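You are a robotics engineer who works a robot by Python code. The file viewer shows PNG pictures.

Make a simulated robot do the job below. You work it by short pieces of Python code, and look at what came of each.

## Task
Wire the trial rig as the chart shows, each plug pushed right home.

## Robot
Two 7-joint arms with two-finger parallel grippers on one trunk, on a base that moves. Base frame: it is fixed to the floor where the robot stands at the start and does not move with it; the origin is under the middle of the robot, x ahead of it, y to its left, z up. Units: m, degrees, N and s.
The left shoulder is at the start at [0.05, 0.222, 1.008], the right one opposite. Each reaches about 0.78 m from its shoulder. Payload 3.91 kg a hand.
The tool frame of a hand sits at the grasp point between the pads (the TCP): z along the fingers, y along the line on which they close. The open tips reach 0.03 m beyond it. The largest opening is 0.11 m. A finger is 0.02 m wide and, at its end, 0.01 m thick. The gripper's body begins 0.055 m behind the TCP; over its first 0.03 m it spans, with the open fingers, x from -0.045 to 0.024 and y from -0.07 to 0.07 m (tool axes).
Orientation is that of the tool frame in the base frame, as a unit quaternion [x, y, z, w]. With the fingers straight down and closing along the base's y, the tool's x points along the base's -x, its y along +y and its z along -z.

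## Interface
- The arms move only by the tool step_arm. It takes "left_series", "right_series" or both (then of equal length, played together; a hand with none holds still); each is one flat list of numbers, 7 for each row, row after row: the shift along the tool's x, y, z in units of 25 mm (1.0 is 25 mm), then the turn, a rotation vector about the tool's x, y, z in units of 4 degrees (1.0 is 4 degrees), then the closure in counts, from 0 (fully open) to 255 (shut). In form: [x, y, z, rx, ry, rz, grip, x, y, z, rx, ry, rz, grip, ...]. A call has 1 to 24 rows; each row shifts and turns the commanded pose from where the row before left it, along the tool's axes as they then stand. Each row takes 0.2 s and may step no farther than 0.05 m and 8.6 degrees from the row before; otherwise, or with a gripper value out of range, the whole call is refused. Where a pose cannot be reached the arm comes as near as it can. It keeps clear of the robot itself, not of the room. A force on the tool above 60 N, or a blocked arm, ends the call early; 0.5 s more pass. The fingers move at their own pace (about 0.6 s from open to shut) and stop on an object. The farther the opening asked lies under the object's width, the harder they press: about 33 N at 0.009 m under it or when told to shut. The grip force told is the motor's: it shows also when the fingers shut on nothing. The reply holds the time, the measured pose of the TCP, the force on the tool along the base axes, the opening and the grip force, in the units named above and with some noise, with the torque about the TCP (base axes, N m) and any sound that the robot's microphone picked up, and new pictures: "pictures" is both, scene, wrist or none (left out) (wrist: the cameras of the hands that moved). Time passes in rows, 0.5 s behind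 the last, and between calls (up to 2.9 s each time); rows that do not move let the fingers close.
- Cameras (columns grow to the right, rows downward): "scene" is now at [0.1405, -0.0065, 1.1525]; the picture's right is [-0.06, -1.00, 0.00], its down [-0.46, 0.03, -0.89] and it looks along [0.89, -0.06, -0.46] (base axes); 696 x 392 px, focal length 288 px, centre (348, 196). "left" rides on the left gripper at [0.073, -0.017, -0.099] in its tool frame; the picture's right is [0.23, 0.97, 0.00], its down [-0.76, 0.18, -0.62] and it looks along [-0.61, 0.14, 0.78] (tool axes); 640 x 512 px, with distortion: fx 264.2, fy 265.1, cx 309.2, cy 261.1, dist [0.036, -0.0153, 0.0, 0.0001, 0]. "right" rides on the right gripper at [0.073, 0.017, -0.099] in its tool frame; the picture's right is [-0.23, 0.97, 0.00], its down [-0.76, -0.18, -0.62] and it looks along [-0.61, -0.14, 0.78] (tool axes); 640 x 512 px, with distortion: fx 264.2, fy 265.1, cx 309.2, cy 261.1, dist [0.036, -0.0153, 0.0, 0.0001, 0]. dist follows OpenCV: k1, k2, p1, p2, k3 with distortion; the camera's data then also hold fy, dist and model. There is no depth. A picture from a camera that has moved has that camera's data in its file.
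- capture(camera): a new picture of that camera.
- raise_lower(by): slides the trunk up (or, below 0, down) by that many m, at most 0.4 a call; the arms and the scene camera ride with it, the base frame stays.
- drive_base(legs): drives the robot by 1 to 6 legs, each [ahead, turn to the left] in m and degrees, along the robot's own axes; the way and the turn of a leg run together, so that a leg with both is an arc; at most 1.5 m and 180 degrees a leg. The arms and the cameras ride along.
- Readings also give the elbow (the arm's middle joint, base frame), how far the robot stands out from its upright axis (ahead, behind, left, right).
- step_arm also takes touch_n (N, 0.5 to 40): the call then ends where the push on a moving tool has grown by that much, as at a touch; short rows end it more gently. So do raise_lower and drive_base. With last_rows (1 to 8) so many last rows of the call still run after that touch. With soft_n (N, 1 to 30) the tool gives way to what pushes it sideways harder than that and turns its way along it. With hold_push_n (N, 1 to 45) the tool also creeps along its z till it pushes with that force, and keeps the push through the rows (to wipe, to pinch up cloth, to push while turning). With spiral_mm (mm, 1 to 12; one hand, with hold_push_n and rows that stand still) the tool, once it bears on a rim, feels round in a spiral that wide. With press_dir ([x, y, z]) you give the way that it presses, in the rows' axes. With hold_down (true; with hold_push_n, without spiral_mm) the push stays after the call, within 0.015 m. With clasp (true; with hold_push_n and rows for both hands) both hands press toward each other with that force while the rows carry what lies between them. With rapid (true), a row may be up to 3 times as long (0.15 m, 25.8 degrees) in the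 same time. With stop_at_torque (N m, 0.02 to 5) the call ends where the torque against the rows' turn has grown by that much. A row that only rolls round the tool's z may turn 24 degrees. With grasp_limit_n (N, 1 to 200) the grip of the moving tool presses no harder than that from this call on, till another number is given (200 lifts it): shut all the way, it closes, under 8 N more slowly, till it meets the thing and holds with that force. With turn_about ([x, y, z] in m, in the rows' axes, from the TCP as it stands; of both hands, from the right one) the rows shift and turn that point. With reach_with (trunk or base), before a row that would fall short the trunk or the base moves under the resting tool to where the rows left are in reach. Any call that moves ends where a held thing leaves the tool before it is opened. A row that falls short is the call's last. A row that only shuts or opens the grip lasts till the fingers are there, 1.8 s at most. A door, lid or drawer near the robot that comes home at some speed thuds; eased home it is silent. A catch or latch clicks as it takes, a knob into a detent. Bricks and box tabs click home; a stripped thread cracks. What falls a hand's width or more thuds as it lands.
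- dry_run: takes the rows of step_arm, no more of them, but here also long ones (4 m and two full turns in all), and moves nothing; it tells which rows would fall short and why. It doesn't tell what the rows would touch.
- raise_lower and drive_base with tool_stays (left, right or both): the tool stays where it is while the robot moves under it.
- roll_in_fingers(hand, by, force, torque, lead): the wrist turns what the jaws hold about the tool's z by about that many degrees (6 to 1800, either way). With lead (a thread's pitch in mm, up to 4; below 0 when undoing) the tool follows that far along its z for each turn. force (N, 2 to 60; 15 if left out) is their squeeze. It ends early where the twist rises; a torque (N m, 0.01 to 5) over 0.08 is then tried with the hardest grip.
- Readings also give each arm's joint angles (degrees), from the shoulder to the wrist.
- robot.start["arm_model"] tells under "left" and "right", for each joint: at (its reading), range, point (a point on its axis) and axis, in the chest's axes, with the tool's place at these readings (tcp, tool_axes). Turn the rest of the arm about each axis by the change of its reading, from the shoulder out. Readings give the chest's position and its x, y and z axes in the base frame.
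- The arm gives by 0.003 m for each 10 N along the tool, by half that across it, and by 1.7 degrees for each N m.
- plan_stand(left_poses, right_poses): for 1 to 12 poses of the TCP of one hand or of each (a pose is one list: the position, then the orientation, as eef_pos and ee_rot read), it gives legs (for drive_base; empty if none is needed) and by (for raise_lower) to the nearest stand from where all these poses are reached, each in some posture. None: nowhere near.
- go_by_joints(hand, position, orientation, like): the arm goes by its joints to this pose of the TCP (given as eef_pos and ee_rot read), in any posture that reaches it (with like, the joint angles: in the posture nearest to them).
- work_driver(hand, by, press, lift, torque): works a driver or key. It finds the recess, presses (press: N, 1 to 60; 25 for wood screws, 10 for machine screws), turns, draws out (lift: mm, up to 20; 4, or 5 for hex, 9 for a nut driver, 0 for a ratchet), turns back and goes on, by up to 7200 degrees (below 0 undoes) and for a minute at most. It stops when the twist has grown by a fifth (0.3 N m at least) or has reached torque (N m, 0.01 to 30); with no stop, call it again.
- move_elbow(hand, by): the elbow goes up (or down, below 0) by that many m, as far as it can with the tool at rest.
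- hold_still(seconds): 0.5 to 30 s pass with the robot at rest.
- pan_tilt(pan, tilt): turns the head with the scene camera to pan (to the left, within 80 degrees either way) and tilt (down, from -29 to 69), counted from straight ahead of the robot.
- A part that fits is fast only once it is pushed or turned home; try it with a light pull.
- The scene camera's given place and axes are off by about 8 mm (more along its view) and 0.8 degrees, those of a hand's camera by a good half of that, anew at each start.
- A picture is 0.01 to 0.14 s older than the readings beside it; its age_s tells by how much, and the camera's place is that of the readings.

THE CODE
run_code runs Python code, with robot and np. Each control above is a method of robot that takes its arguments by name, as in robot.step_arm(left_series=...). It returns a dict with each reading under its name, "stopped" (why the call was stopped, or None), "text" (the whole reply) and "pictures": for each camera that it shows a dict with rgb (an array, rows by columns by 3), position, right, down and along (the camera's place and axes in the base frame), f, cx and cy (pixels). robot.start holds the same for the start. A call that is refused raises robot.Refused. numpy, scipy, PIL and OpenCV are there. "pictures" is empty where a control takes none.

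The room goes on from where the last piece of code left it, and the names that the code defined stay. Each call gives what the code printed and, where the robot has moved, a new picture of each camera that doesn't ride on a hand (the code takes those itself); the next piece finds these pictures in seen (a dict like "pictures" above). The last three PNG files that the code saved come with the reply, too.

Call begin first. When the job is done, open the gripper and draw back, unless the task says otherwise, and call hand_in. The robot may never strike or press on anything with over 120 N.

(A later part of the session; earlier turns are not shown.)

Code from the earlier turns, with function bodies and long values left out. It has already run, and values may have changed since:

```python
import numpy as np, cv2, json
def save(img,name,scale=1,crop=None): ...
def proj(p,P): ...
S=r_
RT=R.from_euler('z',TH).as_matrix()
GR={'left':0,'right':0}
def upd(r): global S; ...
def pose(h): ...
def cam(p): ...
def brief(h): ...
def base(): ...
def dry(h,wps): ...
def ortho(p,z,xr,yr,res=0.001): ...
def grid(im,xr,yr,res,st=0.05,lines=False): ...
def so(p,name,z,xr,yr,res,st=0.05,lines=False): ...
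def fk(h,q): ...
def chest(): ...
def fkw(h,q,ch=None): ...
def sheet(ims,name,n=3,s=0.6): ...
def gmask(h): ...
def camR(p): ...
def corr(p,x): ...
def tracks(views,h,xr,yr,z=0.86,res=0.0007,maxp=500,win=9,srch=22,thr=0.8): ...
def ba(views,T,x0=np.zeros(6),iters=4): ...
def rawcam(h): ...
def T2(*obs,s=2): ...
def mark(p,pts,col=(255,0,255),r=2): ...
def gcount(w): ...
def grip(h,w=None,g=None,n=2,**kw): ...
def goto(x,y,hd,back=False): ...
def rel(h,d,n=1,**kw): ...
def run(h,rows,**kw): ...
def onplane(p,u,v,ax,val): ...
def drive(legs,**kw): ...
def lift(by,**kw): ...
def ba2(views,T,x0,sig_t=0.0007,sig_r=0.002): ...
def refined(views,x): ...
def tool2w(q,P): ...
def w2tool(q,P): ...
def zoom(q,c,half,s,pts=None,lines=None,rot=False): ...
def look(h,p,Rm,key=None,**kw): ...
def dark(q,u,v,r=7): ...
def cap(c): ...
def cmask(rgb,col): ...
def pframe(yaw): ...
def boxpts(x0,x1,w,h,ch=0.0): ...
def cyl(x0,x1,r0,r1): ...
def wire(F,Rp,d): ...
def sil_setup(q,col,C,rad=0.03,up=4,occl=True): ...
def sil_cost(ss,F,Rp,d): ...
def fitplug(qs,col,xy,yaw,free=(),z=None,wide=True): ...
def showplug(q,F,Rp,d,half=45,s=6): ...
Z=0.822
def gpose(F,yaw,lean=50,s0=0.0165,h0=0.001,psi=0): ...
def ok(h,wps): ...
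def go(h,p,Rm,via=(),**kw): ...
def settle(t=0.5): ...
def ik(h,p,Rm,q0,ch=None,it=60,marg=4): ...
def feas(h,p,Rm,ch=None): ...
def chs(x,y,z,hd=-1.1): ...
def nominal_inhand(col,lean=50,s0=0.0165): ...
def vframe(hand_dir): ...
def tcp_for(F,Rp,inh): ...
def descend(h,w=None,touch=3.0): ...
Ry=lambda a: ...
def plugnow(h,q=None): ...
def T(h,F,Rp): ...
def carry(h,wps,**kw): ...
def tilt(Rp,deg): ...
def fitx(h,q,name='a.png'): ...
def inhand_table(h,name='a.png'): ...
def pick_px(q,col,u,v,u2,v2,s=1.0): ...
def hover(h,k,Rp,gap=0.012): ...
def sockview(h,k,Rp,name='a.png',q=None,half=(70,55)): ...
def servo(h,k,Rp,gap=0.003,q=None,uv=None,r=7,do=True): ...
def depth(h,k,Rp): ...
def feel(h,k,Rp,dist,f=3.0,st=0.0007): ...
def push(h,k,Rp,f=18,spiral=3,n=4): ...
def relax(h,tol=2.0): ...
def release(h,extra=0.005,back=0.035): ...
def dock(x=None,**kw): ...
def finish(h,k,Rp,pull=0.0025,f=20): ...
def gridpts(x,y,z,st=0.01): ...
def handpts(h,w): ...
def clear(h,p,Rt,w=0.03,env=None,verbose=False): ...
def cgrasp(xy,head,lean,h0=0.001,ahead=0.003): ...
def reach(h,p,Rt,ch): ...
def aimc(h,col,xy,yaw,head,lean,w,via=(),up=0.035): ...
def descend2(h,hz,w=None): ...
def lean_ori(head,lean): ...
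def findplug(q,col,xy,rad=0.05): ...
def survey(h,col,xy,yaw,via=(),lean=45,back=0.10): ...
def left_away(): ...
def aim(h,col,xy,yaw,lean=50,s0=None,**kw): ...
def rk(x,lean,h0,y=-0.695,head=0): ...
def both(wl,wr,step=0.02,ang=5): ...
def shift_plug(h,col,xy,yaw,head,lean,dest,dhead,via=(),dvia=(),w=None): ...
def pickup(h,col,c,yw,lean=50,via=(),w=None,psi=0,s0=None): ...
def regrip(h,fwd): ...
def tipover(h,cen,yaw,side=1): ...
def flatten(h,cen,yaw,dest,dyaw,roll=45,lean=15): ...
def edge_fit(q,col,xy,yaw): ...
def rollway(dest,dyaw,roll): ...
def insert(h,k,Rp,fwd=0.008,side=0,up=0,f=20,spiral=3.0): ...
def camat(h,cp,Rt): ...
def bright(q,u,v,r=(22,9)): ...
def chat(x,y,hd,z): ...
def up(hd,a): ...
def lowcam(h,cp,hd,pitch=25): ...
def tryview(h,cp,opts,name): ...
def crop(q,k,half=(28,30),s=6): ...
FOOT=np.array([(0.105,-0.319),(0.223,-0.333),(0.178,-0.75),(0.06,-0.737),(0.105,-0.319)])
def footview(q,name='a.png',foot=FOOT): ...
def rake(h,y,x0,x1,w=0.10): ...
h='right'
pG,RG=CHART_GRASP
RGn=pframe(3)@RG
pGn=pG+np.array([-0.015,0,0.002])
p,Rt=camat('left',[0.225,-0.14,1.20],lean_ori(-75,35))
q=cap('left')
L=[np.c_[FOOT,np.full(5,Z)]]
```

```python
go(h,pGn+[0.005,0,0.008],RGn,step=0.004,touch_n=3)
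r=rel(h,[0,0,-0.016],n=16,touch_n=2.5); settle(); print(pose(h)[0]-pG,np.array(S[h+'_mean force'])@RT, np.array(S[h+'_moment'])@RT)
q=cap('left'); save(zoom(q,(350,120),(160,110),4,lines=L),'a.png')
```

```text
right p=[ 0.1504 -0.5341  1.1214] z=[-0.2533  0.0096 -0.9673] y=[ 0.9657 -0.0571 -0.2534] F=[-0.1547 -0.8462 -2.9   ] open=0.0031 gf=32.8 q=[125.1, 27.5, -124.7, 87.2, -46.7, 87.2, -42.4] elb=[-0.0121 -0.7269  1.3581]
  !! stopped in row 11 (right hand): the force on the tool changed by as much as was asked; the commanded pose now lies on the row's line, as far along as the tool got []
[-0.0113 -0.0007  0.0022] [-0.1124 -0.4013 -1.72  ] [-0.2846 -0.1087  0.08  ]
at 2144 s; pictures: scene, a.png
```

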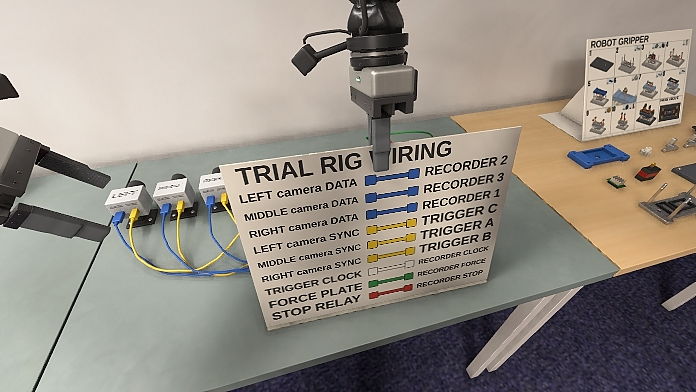

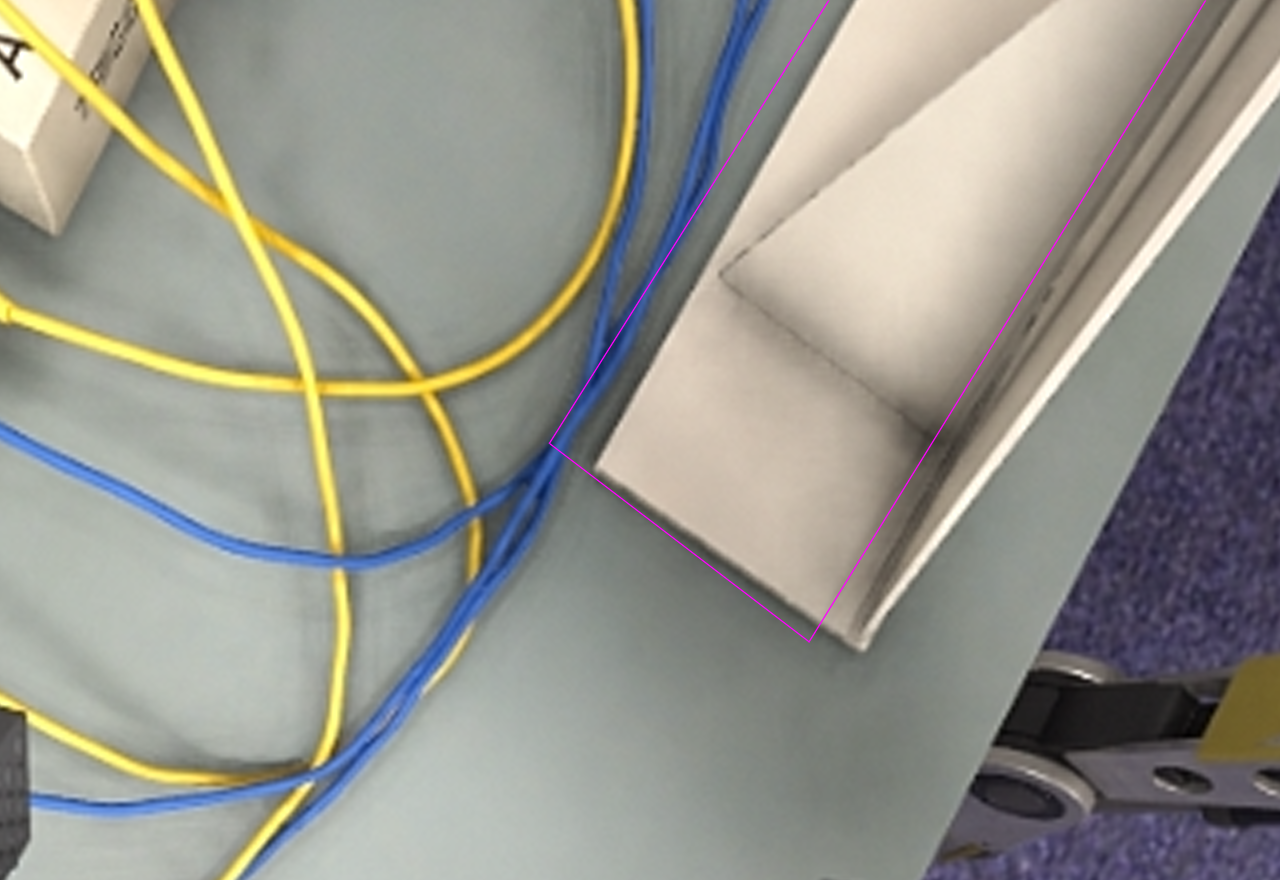

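```python
r=rel(h,[0,0,-0.0015],n=4,touch_n=3); settle(); print(pose(h)[0]-pG,np.array(S[h+'_mean force'])@RT, np.array(S[h+'_moment'])@RT)
grip(h,0.008,n=4); settle(); print(np.array(S[h+'_mean force'])@RT)
grip(h,0.035,n=4); settle(); print(np.array(S[h+'_mean force'])@RT, [x for x in S['text'].split('\n') if 'heard' in x])
r=rel(h,-pose(h)[1][:,2]*0.08,n=12,touch_n=3); assert not r['stopped']
GR[h]=0; r=rel(h,[0,0,0.06],n=4); settle()
q=cap('left'); save(zoom(q,(350,120),(160,110),4,lines=L),'a.png')
```

```text
!! stopped in row 4 (right hand): the force on the tool changed by as much as was asked; the commanded pose now lies on the row's line, as far along as the tool got []
[-0.0099 -0.0003  0.0015] [ 0.0644  0.0485 -2.04  ] [-0.2556 -0.0667  0.06  ]
[0.6129 0.3015 0.19  ]
[-0.1033  0.1784  0.37  ] []
at 2156 s; pictures: scene, a.png
```

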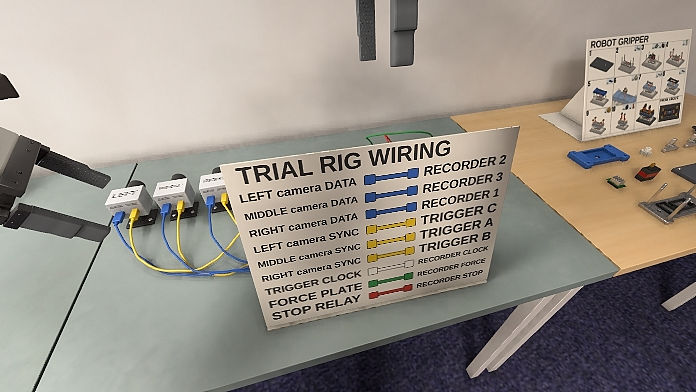

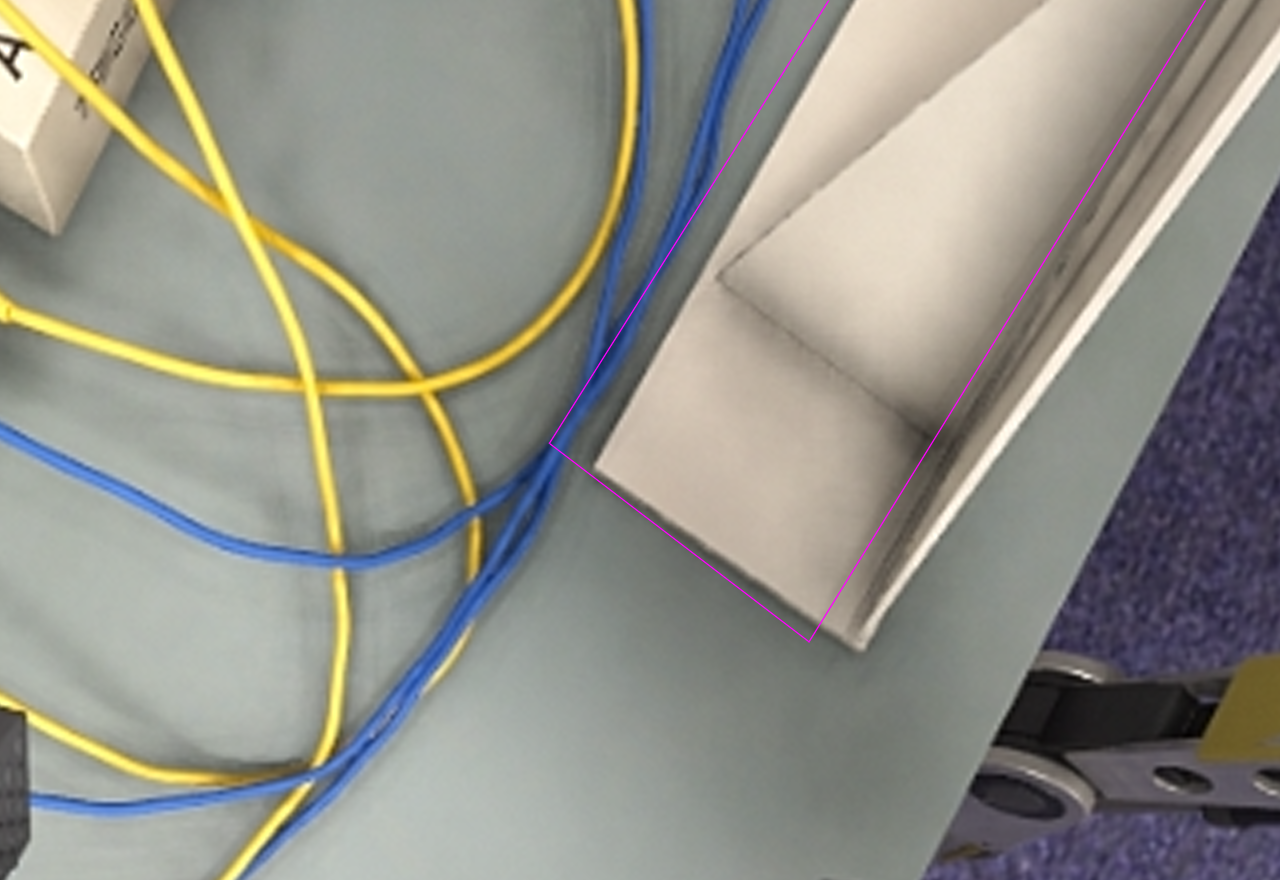

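```python
p,Rt=camat('right',[0.30,-0.70,1.37],lean_ori(10,32)); go('right',p,Rt,fix=False,quiet=True)
p,Rt=camat('left',[0.30,-0.25,1.27],lean_ori(0,28)); go('left',p,Rt,via=[(np.array([0.22,-0.16,1.16]),lean_ori(-50,30))],fix=False,quiet=True); settle()
qr=cap('right'); ql=cap('left')
save(zoom(qr,proj(qr,[0.38,-0.68,0.86]),(200,110),3.5),'a.png'); save(zoom(ql,proj(ql,[0.35,-0.29,0.86]),(230,130),3),'b.png')
```

```text
at 2162 s; pictures: scene, a.png, b.png
```

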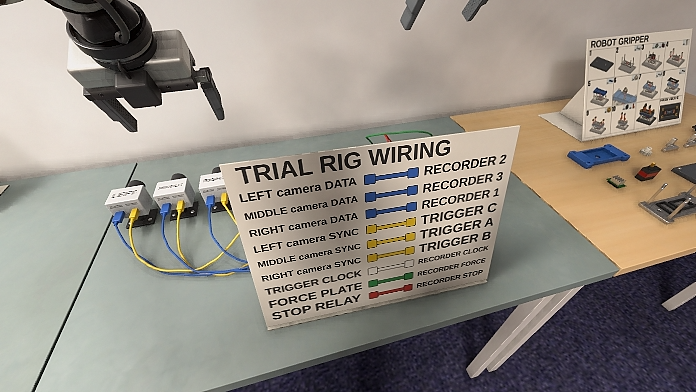

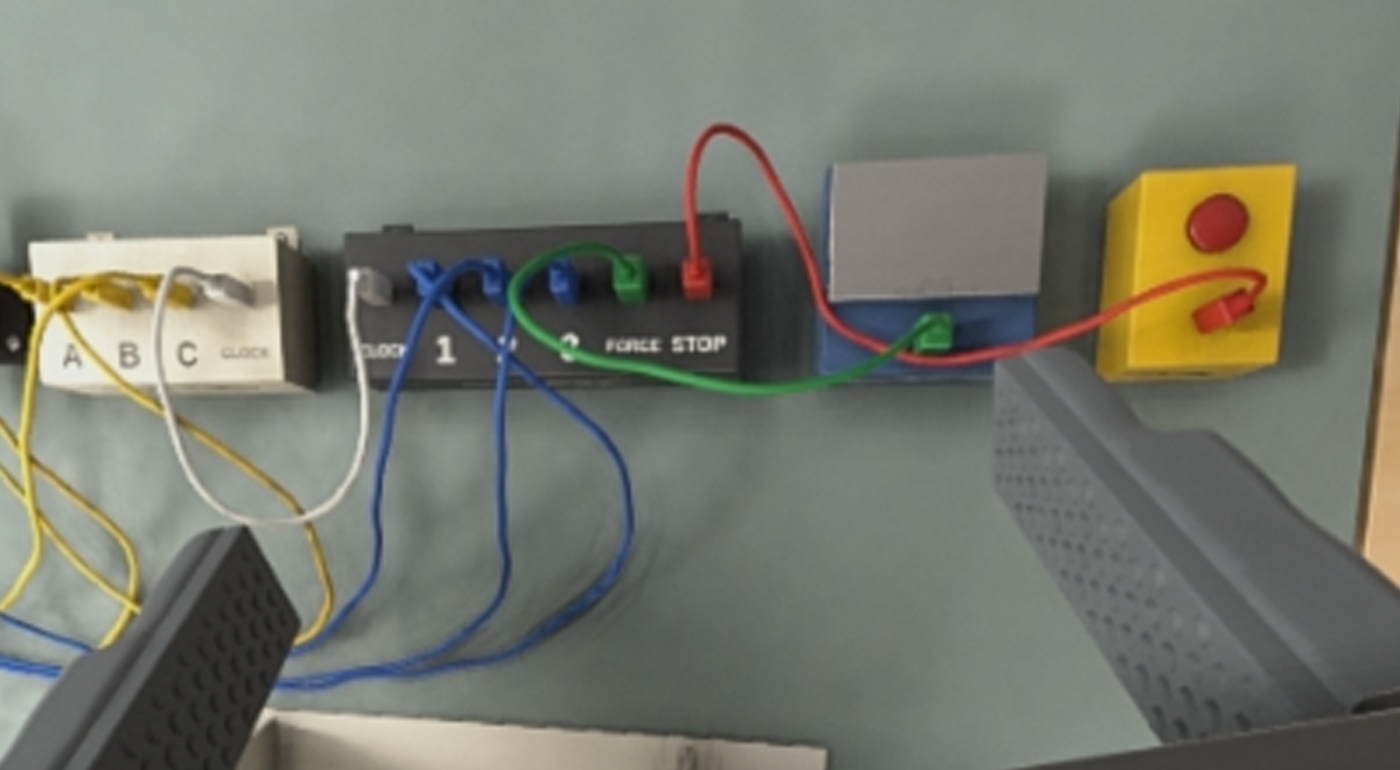

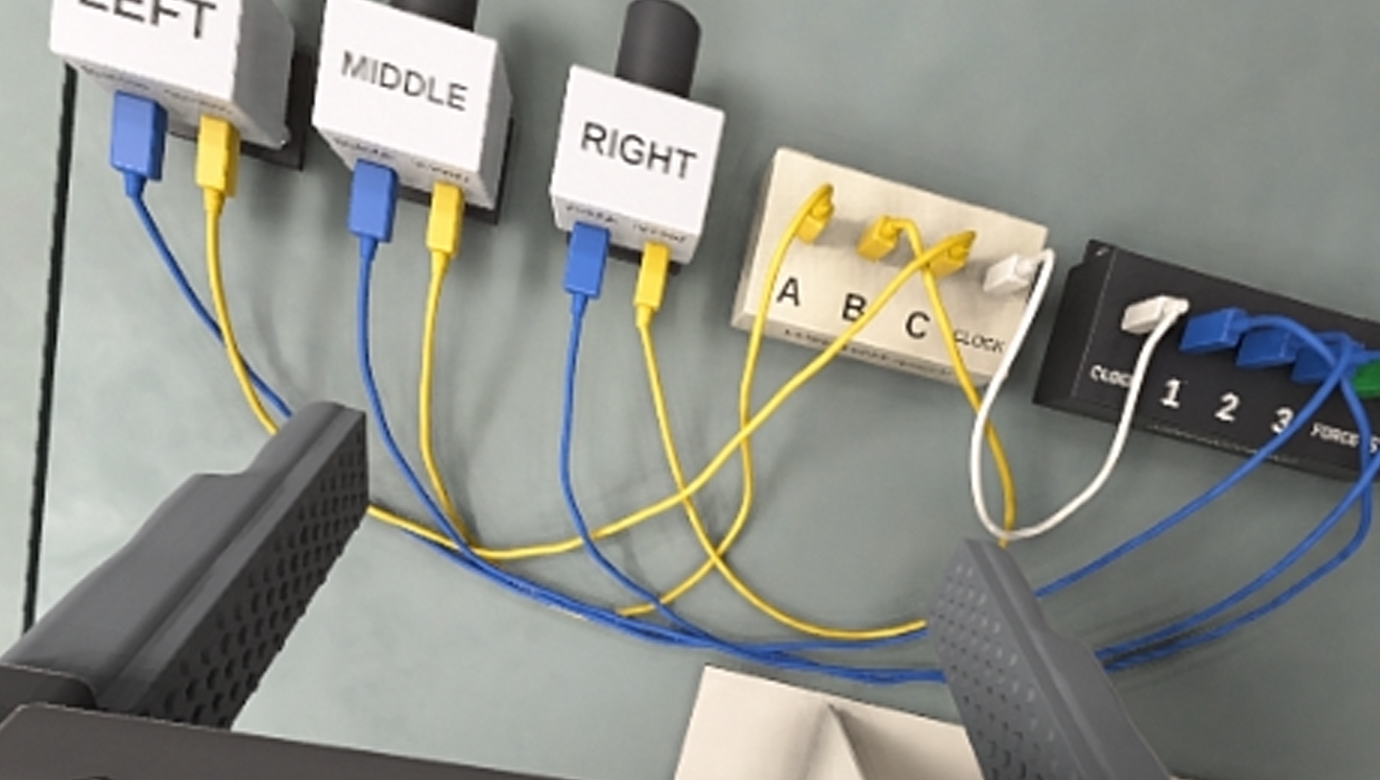

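```python
p_,R_=pose('left'); go('left',p_+[-0.10,0.10,0.12],R_,fix=False,quiet=True)
p_,R_=pose('right'); go('right',p_+[-0.10,-0.08,0.05],R_,fix=False,quiet=True)
drive([[-0.22,0]]); upd(robot.pan_tilt(pan=-10,tilt=35)); upd(robot.hold_still(seconds=2.0))
print(brief('left')); print(brief('right'))
save(cam(robot.capture(camera='scene')['pictures']['scene']),'a.png',2)
```

```text
base [-0.5041 -0.3764] -0.6 1.212 dt 2.1 []
left p=[-0.0317 -0.1634  1.2691] z=[ 0.469  -0.0032 -0.8832] y=[-0.0034 -1.      0.0019] F=[0.0067 0.4242 0.4   ] open=0.11 gf=0.1 q=[142.9, 46.4, -114.7, 102.2, -74.6, 80.8, 51.2] elb=[-0.3119  0.0485  1.3798]
right p=[-0.0293 -0.761   1.2983] z=[ 0.5161  0.0976 -0.851 ] y=[ 0.1817 -0.9834 -0.0026] F=[0.1436 0.1392 0.8   ] open=0.1098 gf=0.0 q=[149.3, 63.8, -120.5, 88.2, -72.4, 83.5, 10.9] elb=[-0.3721 -0.8605  1.3325]
at 2170 s; pictures: scene, a.png
```

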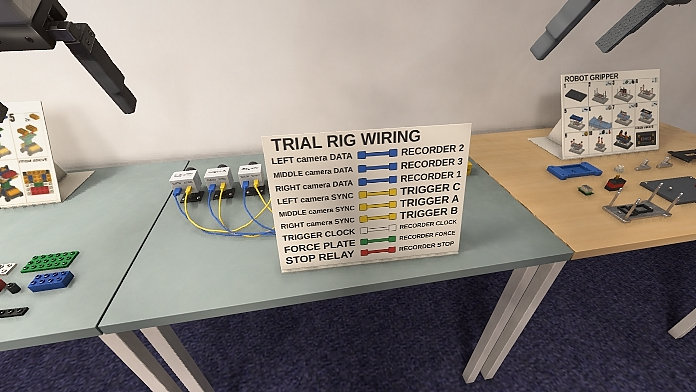

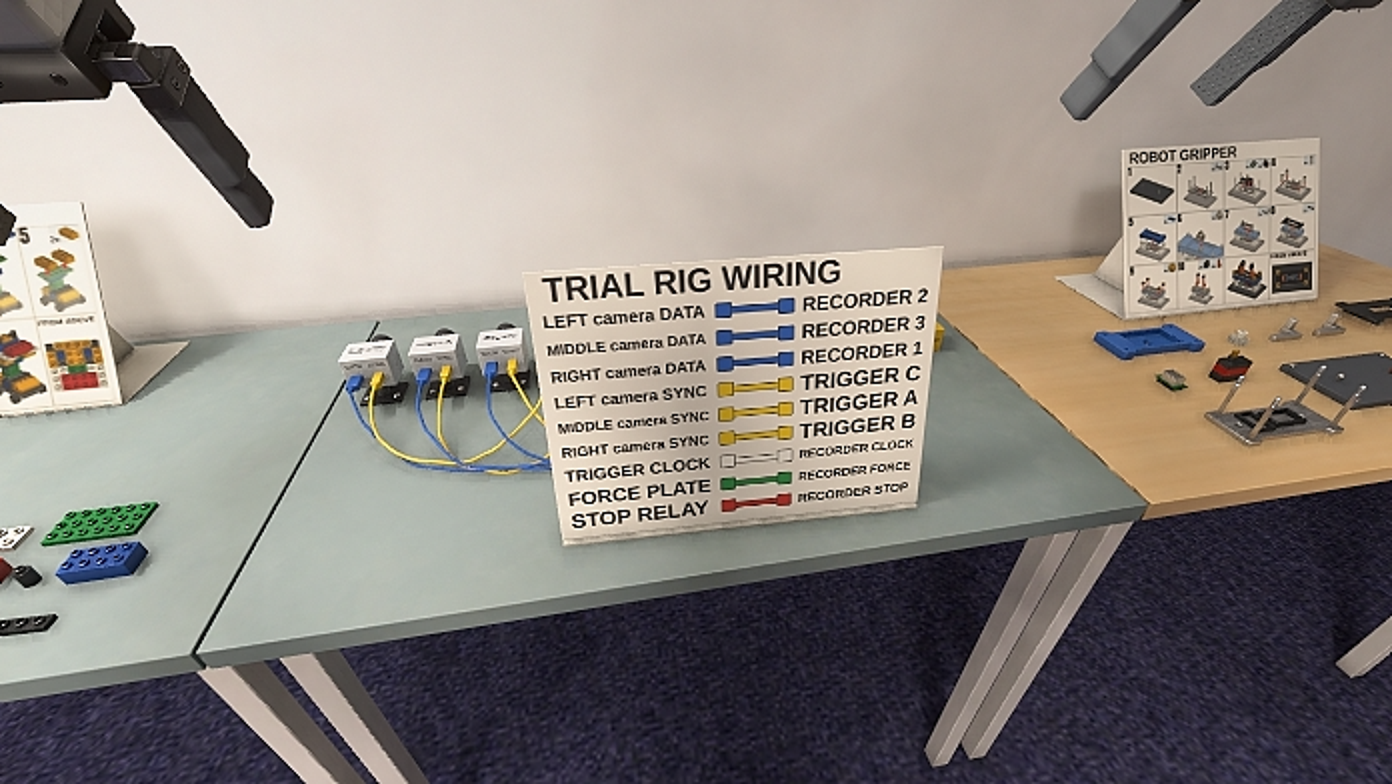

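Request:
hand_in()

```text
Handed in.
```

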